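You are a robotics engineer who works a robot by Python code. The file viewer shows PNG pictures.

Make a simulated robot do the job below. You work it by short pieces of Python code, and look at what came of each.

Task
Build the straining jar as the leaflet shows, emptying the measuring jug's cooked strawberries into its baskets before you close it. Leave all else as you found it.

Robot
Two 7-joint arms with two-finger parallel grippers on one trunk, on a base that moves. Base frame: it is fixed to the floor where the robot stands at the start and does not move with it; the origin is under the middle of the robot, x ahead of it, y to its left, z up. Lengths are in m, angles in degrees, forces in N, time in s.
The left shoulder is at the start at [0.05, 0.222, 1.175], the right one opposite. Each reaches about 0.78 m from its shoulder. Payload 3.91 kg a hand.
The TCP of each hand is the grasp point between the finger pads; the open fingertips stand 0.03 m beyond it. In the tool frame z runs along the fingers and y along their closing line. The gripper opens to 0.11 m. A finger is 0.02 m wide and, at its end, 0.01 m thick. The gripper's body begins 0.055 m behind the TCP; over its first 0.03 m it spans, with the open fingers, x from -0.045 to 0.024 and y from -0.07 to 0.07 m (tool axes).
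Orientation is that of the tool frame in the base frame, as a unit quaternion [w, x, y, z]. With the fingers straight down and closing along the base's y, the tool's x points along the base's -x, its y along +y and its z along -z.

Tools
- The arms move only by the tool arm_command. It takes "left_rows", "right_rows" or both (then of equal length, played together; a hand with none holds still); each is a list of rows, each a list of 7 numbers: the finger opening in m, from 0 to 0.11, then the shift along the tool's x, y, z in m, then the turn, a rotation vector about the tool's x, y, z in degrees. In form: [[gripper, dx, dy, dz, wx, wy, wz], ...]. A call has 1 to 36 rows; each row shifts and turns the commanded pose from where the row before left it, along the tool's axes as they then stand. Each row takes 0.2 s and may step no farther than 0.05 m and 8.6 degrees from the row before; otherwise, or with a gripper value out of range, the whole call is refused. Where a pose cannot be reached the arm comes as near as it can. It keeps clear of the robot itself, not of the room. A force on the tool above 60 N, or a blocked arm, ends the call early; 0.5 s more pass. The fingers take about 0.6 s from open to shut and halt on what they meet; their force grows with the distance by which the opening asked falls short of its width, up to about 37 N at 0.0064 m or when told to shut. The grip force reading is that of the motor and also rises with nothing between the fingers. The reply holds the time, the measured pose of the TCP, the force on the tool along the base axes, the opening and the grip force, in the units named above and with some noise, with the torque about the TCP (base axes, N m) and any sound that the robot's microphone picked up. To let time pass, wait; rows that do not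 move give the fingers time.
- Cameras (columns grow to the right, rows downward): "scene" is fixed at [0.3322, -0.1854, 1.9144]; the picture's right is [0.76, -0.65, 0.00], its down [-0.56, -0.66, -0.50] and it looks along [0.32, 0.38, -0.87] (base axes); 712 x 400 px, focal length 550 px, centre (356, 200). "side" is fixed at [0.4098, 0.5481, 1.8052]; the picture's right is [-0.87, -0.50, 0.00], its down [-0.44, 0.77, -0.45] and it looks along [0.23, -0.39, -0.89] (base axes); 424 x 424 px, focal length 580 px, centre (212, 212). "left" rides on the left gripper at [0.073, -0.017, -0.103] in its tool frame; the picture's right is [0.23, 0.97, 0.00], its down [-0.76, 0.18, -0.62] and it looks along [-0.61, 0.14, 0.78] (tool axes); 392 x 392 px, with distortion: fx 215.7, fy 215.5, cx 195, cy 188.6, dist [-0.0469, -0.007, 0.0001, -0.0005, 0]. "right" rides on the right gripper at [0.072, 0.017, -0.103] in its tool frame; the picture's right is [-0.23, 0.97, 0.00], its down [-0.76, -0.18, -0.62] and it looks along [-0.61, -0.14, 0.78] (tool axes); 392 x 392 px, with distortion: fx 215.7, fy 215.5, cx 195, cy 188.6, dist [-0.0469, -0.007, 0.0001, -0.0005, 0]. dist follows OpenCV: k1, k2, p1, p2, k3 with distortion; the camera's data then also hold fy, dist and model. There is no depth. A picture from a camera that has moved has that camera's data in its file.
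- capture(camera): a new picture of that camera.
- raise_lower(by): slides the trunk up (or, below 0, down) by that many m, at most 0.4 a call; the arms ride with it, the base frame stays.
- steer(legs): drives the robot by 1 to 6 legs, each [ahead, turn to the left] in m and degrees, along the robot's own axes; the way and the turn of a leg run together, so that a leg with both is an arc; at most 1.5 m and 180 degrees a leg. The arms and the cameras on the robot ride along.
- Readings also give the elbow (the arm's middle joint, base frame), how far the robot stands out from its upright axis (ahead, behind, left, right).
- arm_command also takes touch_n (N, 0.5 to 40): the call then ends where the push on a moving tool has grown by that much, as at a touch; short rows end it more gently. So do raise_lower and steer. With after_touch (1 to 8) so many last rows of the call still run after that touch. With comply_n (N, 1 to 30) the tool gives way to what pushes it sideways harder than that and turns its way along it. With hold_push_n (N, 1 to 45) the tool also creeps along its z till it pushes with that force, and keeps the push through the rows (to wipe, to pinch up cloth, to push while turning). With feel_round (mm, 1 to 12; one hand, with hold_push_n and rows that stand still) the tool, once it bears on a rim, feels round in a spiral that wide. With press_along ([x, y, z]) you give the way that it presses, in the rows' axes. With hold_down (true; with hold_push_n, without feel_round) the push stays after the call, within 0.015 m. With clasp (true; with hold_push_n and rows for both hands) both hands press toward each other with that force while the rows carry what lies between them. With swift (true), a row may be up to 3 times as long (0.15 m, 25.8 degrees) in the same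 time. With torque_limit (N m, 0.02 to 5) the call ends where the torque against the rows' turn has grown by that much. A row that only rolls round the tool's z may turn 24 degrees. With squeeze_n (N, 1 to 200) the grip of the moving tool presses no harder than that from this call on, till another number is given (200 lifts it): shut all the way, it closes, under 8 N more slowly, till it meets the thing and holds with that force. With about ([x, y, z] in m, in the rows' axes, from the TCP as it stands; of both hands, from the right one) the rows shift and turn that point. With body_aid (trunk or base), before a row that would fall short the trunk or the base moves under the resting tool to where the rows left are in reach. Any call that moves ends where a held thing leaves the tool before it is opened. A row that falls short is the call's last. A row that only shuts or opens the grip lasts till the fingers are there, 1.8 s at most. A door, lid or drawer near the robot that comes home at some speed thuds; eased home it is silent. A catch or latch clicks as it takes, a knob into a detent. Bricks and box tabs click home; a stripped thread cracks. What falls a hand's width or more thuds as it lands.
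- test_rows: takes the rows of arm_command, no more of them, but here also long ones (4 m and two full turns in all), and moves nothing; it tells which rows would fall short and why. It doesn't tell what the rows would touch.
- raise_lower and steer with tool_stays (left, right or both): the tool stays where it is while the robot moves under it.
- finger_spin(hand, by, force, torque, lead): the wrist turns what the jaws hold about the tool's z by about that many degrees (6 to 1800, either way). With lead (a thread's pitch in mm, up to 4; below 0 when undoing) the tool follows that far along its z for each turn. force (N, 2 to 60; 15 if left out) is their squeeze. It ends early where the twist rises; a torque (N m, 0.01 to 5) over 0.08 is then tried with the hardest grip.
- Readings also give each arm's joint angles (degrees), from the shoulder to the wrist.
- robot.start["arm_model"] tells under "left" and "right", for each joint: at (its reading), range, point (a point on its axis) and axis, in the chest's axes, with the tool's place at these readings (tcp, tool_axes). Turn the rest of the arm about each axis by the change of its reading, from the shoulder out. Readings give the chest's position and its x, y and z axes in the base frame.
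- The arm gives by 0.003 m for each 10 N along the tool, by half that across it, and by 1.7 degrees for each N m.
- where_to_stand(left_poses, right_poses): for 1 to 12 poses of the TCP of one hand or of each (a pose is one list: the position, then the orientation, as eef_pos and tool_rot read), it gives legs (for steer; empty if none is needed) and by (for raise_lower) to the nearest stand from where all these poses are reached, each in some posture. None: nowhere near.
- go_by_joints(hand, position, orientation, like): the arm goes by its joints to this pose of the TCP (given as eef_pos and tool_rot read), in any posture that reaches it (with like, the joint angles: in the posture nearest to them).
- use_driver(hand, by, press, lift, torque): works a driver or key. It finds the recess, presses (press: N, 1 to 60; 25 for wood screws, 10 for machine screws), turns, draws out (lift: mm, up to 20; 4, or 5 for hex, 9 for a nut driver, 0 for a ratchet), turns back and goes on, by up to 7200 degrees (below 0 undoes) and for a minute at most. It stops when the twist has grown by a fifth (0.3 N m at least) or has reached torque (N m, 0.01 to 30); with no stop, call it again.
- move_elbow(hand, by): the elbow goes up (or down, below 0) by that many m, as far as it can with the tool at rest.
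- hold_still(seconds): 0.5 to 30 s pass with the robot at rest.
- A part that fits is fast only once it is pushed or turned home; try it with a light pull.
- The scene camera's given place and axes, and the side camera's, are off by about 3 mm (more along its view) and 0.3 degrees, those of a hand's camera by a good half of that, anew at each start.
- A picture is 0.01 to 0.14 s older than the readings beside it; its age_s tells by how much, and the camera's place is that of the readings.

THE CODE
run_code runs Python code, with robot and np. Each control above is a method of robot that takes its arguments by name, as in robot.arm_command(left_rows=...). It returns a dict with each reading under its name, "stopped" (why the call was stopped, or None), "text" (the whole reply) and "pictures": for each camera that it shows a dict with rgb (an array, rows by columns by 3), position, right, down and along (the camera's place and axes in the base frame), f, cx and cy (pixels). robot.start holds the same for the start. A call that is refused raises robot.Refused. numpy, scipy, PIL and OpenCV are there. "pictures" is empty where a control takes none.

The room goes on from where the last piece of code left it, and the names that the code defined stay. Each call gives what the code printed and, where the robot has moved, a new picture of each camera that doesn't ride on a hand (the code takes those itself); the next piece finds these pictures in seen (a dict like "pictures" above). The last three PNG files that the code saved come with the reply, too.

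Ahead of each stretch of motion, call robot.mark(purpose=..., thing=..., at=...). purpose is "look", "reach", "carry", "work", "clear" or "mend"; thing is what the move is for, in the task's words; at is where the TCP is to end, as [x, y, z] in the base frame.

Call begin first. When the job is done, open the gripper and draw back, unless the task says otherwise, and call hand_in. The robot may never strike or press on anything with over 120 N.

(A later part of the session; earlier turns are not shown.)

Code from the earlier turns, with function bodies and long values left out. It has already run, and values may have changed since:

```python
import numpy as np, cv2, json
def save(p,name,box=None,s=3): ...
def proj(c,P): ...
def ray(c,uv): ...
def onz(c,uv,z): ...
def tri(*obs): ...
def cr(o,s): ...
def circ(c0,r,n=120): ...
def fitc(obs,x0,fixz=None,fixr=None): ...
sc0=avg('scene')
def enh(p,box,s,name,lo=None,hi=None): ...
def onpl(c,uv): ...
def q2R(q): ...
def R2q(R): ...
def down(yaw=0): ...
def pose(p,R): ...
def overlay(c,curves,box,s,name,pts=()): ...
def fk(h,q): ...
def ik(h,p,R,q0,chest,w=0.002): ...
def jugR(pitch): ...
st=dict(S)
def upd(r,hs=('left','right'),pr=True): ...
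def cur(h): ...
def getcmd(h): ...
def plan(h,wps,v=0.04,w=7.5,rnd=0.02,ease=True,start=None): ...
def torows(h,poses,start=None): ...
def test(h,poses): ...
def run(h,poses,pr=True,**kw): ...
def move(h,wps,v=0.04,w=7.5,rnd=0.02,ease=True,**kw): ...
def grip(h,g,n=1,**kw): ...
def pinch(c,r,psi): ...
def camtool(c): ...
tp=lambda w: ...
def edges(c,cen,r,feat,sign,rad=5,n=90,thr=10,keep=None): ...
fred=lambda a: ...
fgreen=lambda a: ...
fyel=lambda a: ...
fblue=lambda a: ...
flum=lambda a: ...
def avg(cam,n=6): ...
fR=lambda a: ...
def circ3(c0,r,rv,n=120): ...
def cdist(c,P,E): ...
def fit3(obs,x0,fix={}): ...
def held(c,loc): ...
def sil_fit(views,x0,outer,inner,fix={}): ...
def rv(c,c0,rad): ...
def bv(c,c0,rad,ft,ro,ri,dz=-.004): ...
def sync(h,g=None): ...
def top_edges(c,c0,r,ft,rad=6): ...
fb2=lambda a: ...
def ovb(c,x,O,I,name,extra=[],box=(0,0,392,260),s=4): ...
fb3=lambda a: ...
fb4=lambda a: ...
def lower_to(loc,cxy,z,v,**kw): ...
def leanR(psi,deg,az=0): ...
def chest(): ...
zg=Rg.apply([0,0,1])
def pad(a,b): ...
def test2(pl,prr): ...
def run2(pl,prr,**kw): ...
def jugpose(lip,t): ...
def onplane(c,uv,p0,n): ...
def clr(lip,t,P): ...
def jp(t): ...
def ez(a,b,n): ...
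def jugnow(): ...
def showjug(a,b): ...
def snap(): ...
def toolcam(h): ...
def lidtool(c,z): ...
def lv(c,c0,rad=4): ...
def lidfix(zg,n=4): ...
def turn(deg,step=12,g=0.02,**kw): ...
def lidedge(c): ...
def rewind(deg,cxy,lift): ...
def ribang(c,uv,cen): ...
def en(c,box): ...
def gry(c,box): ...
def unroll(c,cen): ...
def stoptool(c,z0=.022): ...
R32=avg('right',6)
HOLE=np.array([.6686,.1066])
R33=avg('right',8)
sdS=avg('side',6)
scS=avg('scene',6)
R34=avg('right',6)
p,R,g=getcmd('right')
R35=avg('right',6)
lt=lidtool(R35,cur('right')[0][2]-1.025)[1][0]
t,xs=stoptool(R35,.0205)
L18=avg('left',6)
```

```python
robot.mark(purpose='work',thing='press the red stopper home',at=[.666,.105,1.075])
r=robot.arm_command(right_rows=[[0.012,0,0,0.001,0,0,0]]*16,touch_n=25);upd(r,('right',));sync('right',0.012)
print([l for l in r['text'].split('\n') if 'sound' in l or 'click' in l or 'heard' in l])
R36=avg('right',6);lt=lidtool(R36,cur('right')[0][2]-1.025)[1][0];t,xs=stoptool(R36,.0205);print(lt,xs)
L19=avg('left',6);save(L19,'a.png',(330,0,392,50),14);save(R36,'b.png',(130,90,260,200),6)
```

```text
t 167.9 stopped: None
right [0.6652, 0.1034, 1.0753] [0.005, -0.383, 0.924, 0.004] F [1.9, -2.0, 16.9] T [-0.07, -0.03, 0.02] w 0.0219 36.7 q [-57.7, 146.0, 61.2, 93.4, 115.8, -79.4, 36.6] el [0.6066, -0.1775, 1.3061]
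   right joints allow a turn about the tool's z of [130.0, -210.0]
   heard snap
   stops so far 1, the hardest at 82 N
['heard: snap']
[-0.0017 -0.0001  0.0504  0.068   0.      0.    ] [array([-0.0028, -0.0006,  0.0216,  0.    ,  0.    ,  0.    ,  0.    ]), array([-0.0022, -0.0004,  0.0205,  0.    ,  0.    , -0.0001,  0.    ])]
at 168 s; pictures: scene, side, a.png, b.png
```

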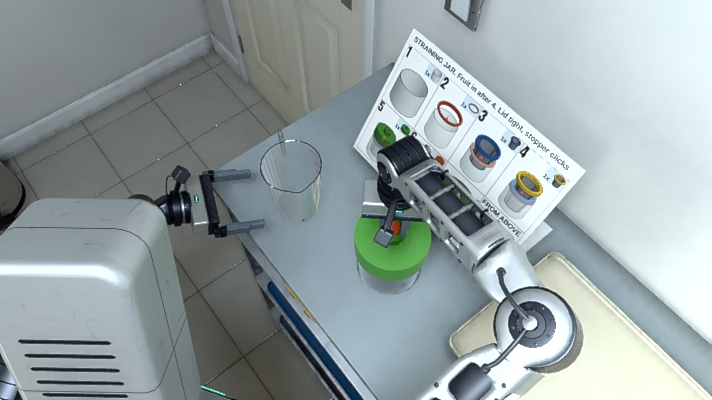

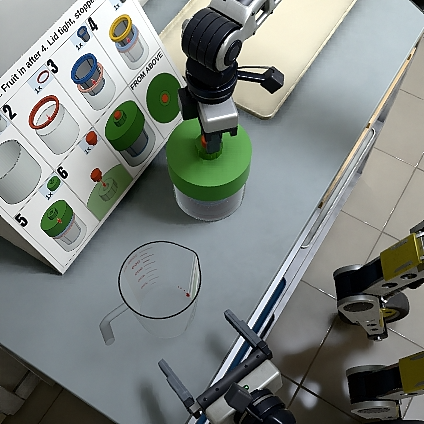

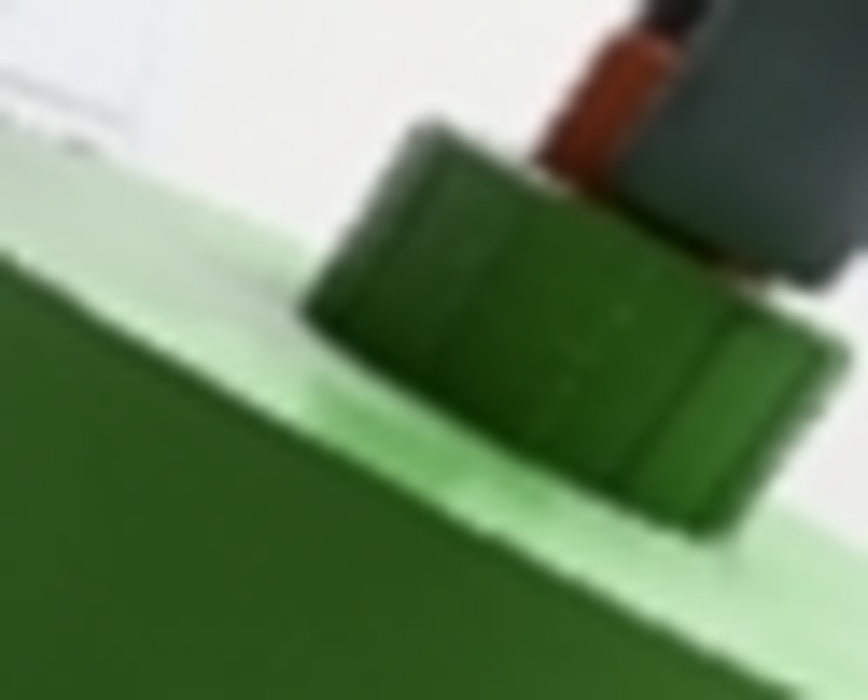

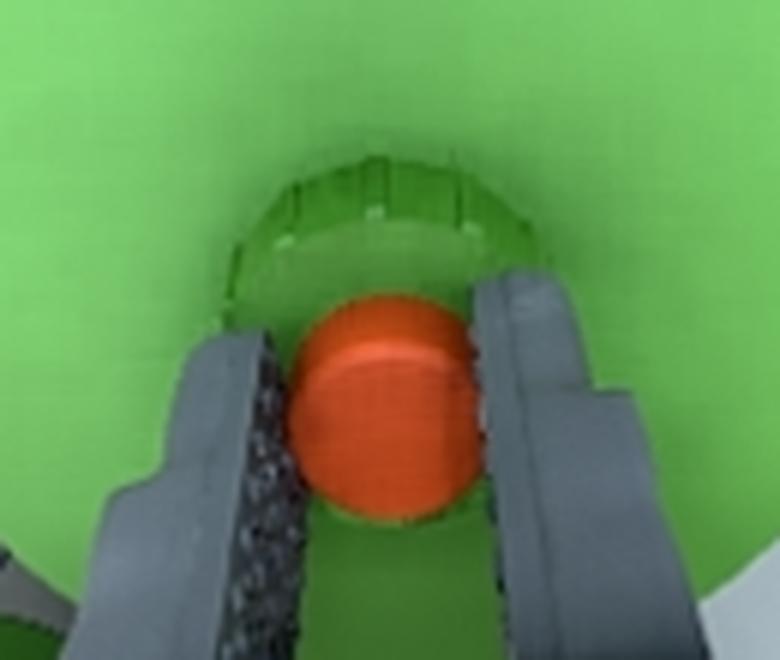

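```python
r=robot.arm_command(right_rows=[[0.012,0,0,-d,0,0,0] for d in(.003,.003,.0025,.0015,.0006)]+[[0.012,0,0,0,0,0,0]]*3);upd(r,('right',));sync('right',0.012)
R37=avg('right',4);lt=lidtool(R37,cur('right')[0][2]-1.025)[1][0];t,xs=stoptool(R37,.0205);print(lt,xs)
L20=avg('left',4);save(L20,'a.png',(330,0,392,50),10)
```

```text
t 169.6 stopped: None
right [0.6655, 0.1037, 1.0754] [0.001, -0.385, 0.923, 0.002] F [-0.7, -0.1, -4.0] T [-0.09, -0.04, 0.03] w 0.0219 37.6 q [-57.6, 146.3, 61.1, 93.0, 116.4, -79.9, 36.3] el [0.6048, -0.1779, 1.3067]
   left_mean force [-0.26, 0.1, -0.21]
   right_mean force [-1.12, 0.15, -2.92]
   right joints allow a turn about the tool's z of [130.0, -210.0]
   stops so far 1, the hardest at 82 N
[-0.0021 -0.0001  0.0502  0.068   0.      0.    ] [array([-0.0027, -0.0006,  0.0215,  0.    ,  0.    ,  0.    ,  0.    ]), array([-0.0021, -0.0004,  0.0205,  0.    ,  0.    , -0.0001,  0.    ])]
at 170 s; pictures: scene, side, a.png
```

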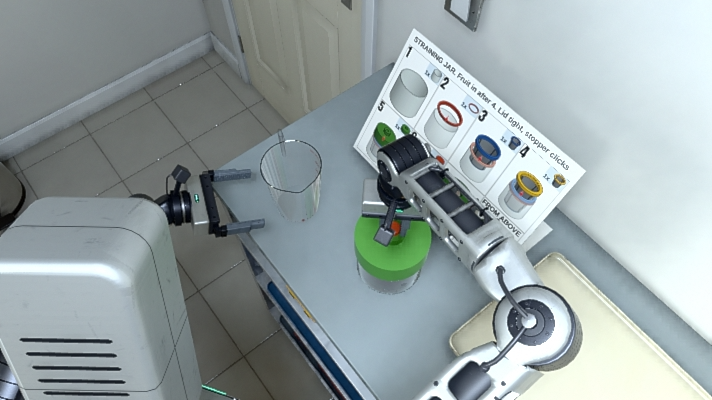

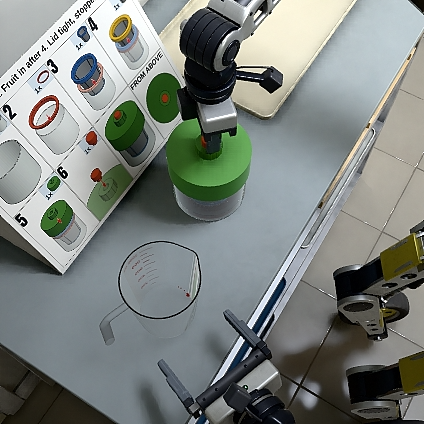

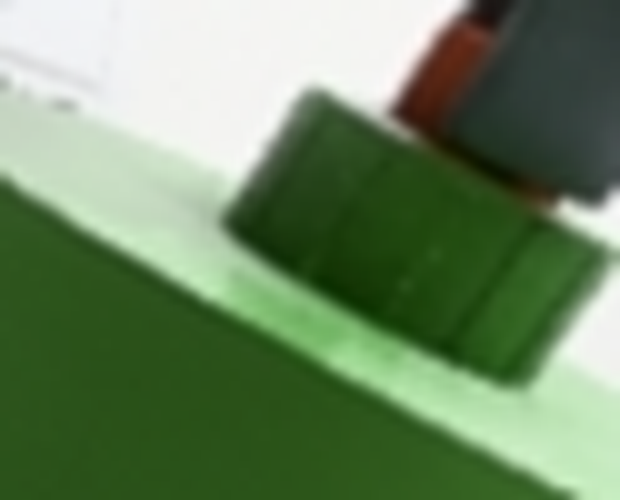

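```python
p,R,g=getcmd('right');end=np.array([0.60,-0.09,1.15])
robot.mark(purpose='clear',thing='finished straining jar',at=[float(v) for v in end])
o=[(p,R,0.06)]*3
prr=o+plan('right',[(p+[0,0,0.07],None,0.08),(end,down(45),0.11)],v=0.03,rnd=0.015,start=o[-1])
pL,RL,_=getcmd('left');pl=[(pL,RL,0.11)]*3+plan('left',[(pL-0.06*zg+[0,0,0.01],None,None)],v=0.01)
pl,prr=pad(pl,prr)
if 'every row' in test2(pl,prr)['text']: run2(pl,prr)
x,a,b=lidfix(1.023,6);c=avg('left',6)
save(c,'a.png',(100,0,392,200),4);save(a,'b.png',(85,100,275,360),4)
save(np.clip(128+(b['rgb']-sc0['rgb'])*1.5,0,255),'c.png',(190,0,712,400),2.5)
```

```text
14 every row is in reach
t 173.0 stopped: None
left [0.4648, 0.3965, 0.9904] [0.119, 0.78, -0.151, 0.596] F [-0.2, 0.2, 0.4] T [0.02, 0.02, -0.01] w 0.1104 0.1 q [3.6, 52.6, -10.4, 116.8, 98.3, -37.2, 135.0] el [0.009, 0.432, 0.9977]
right [0.5994, -0.0904, 1.1524] [0.001, -0.382, 0.924, 0.003] F [0.7, 0.6, 1.0] T [0.02, 0.0, -0.04] w 0.1081 0.1 q [-33.7, 108.6, 63.0, 122.6, 118.8, -103.3, 37.0] el [0.5423, -0.3622, 1.2642]
   left joints allow a turn about the tool's z of [300.0, -80.0]
   right joints allow a turn about the tool's z of [140.0, -210.0]
   stops so far 1, the hardest at 82 N
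left err mm [ 3.1 -1.6  2.9] deg [-0.24  0.28  0.17]
right err mm [-0.6 -0.4  2.4] deg [ 0.36  0.03 -0.08]
lid [0.6678 0.1064 1.0242 0.     0.     0.0019 0.    ] 0.38
at 173 s; pictures: scene, side, a.png, b.png, c.png
```

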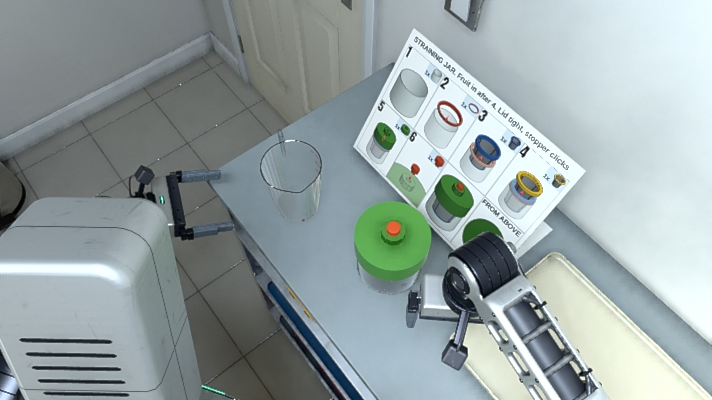

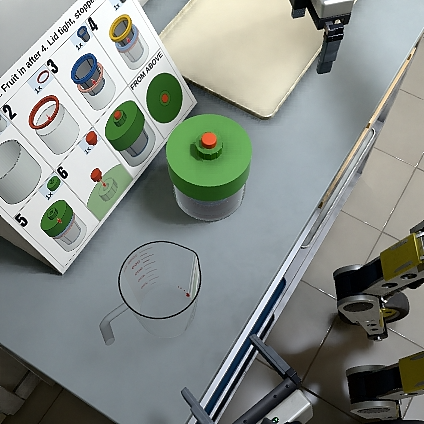

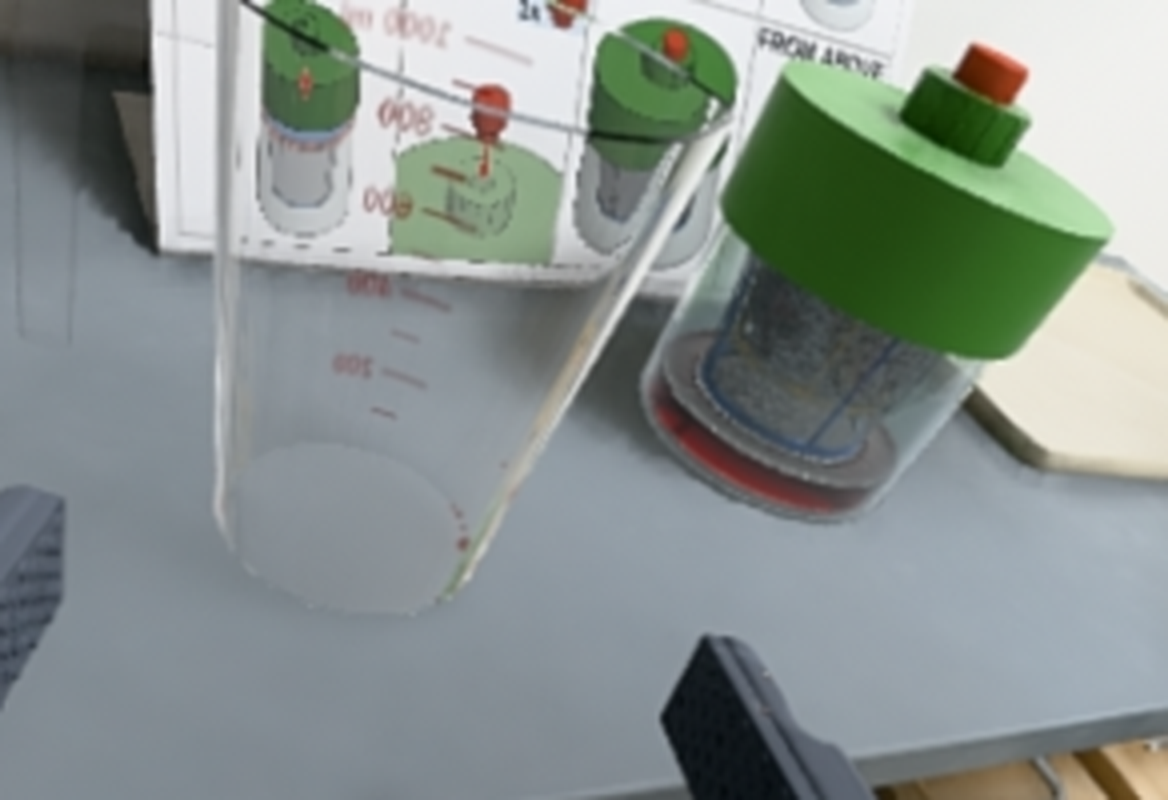

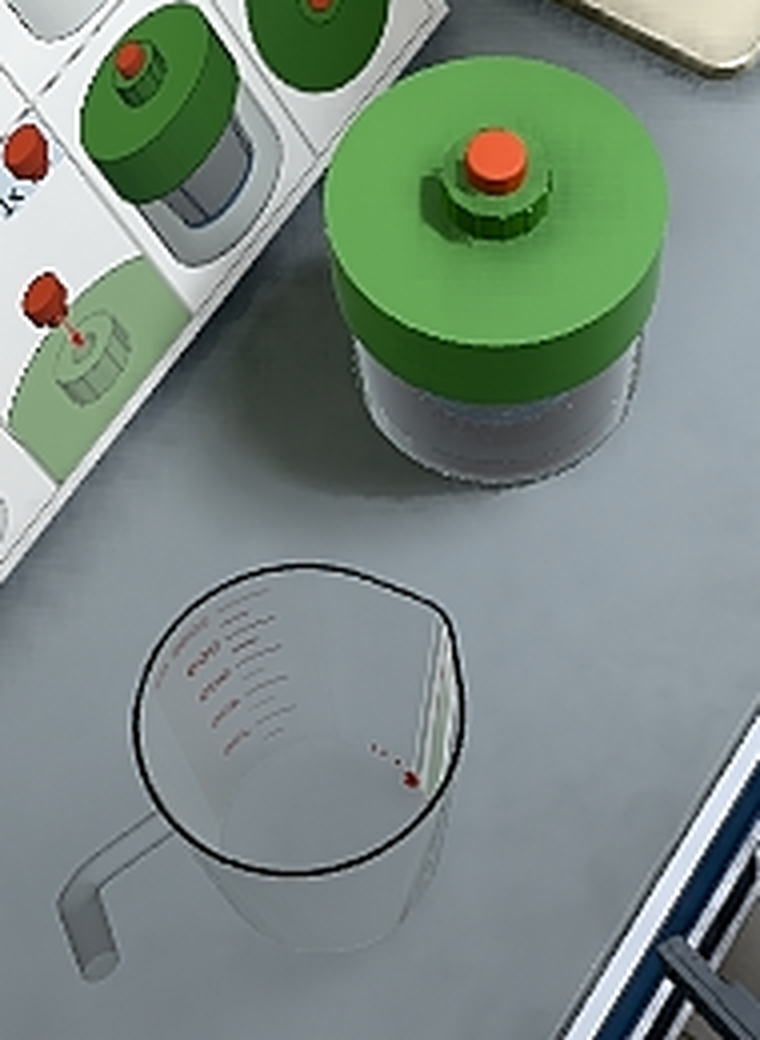

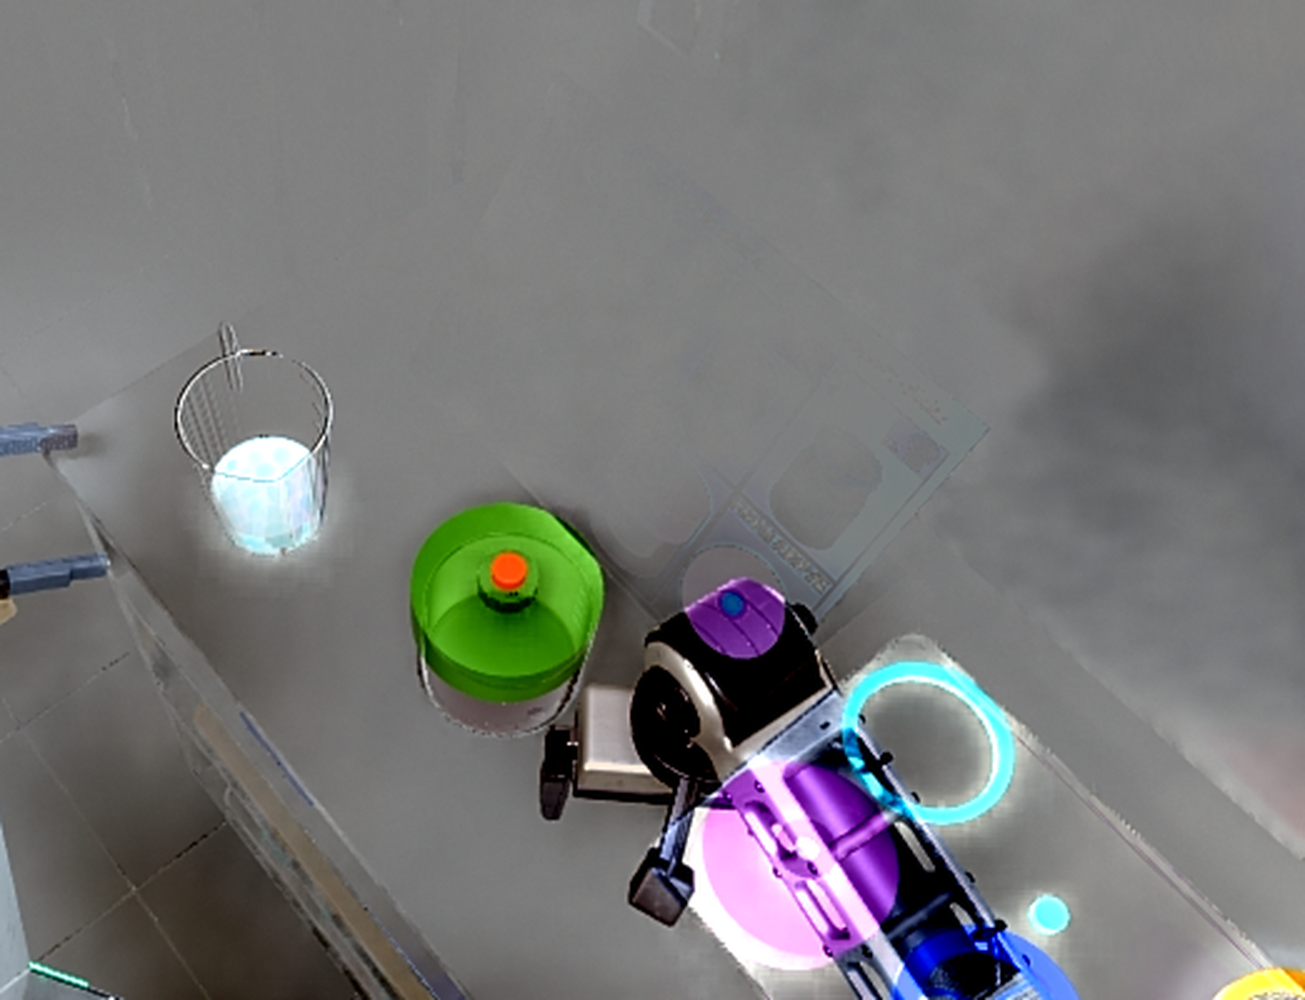

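Request:
hand_in()

```text
Handed in.
```

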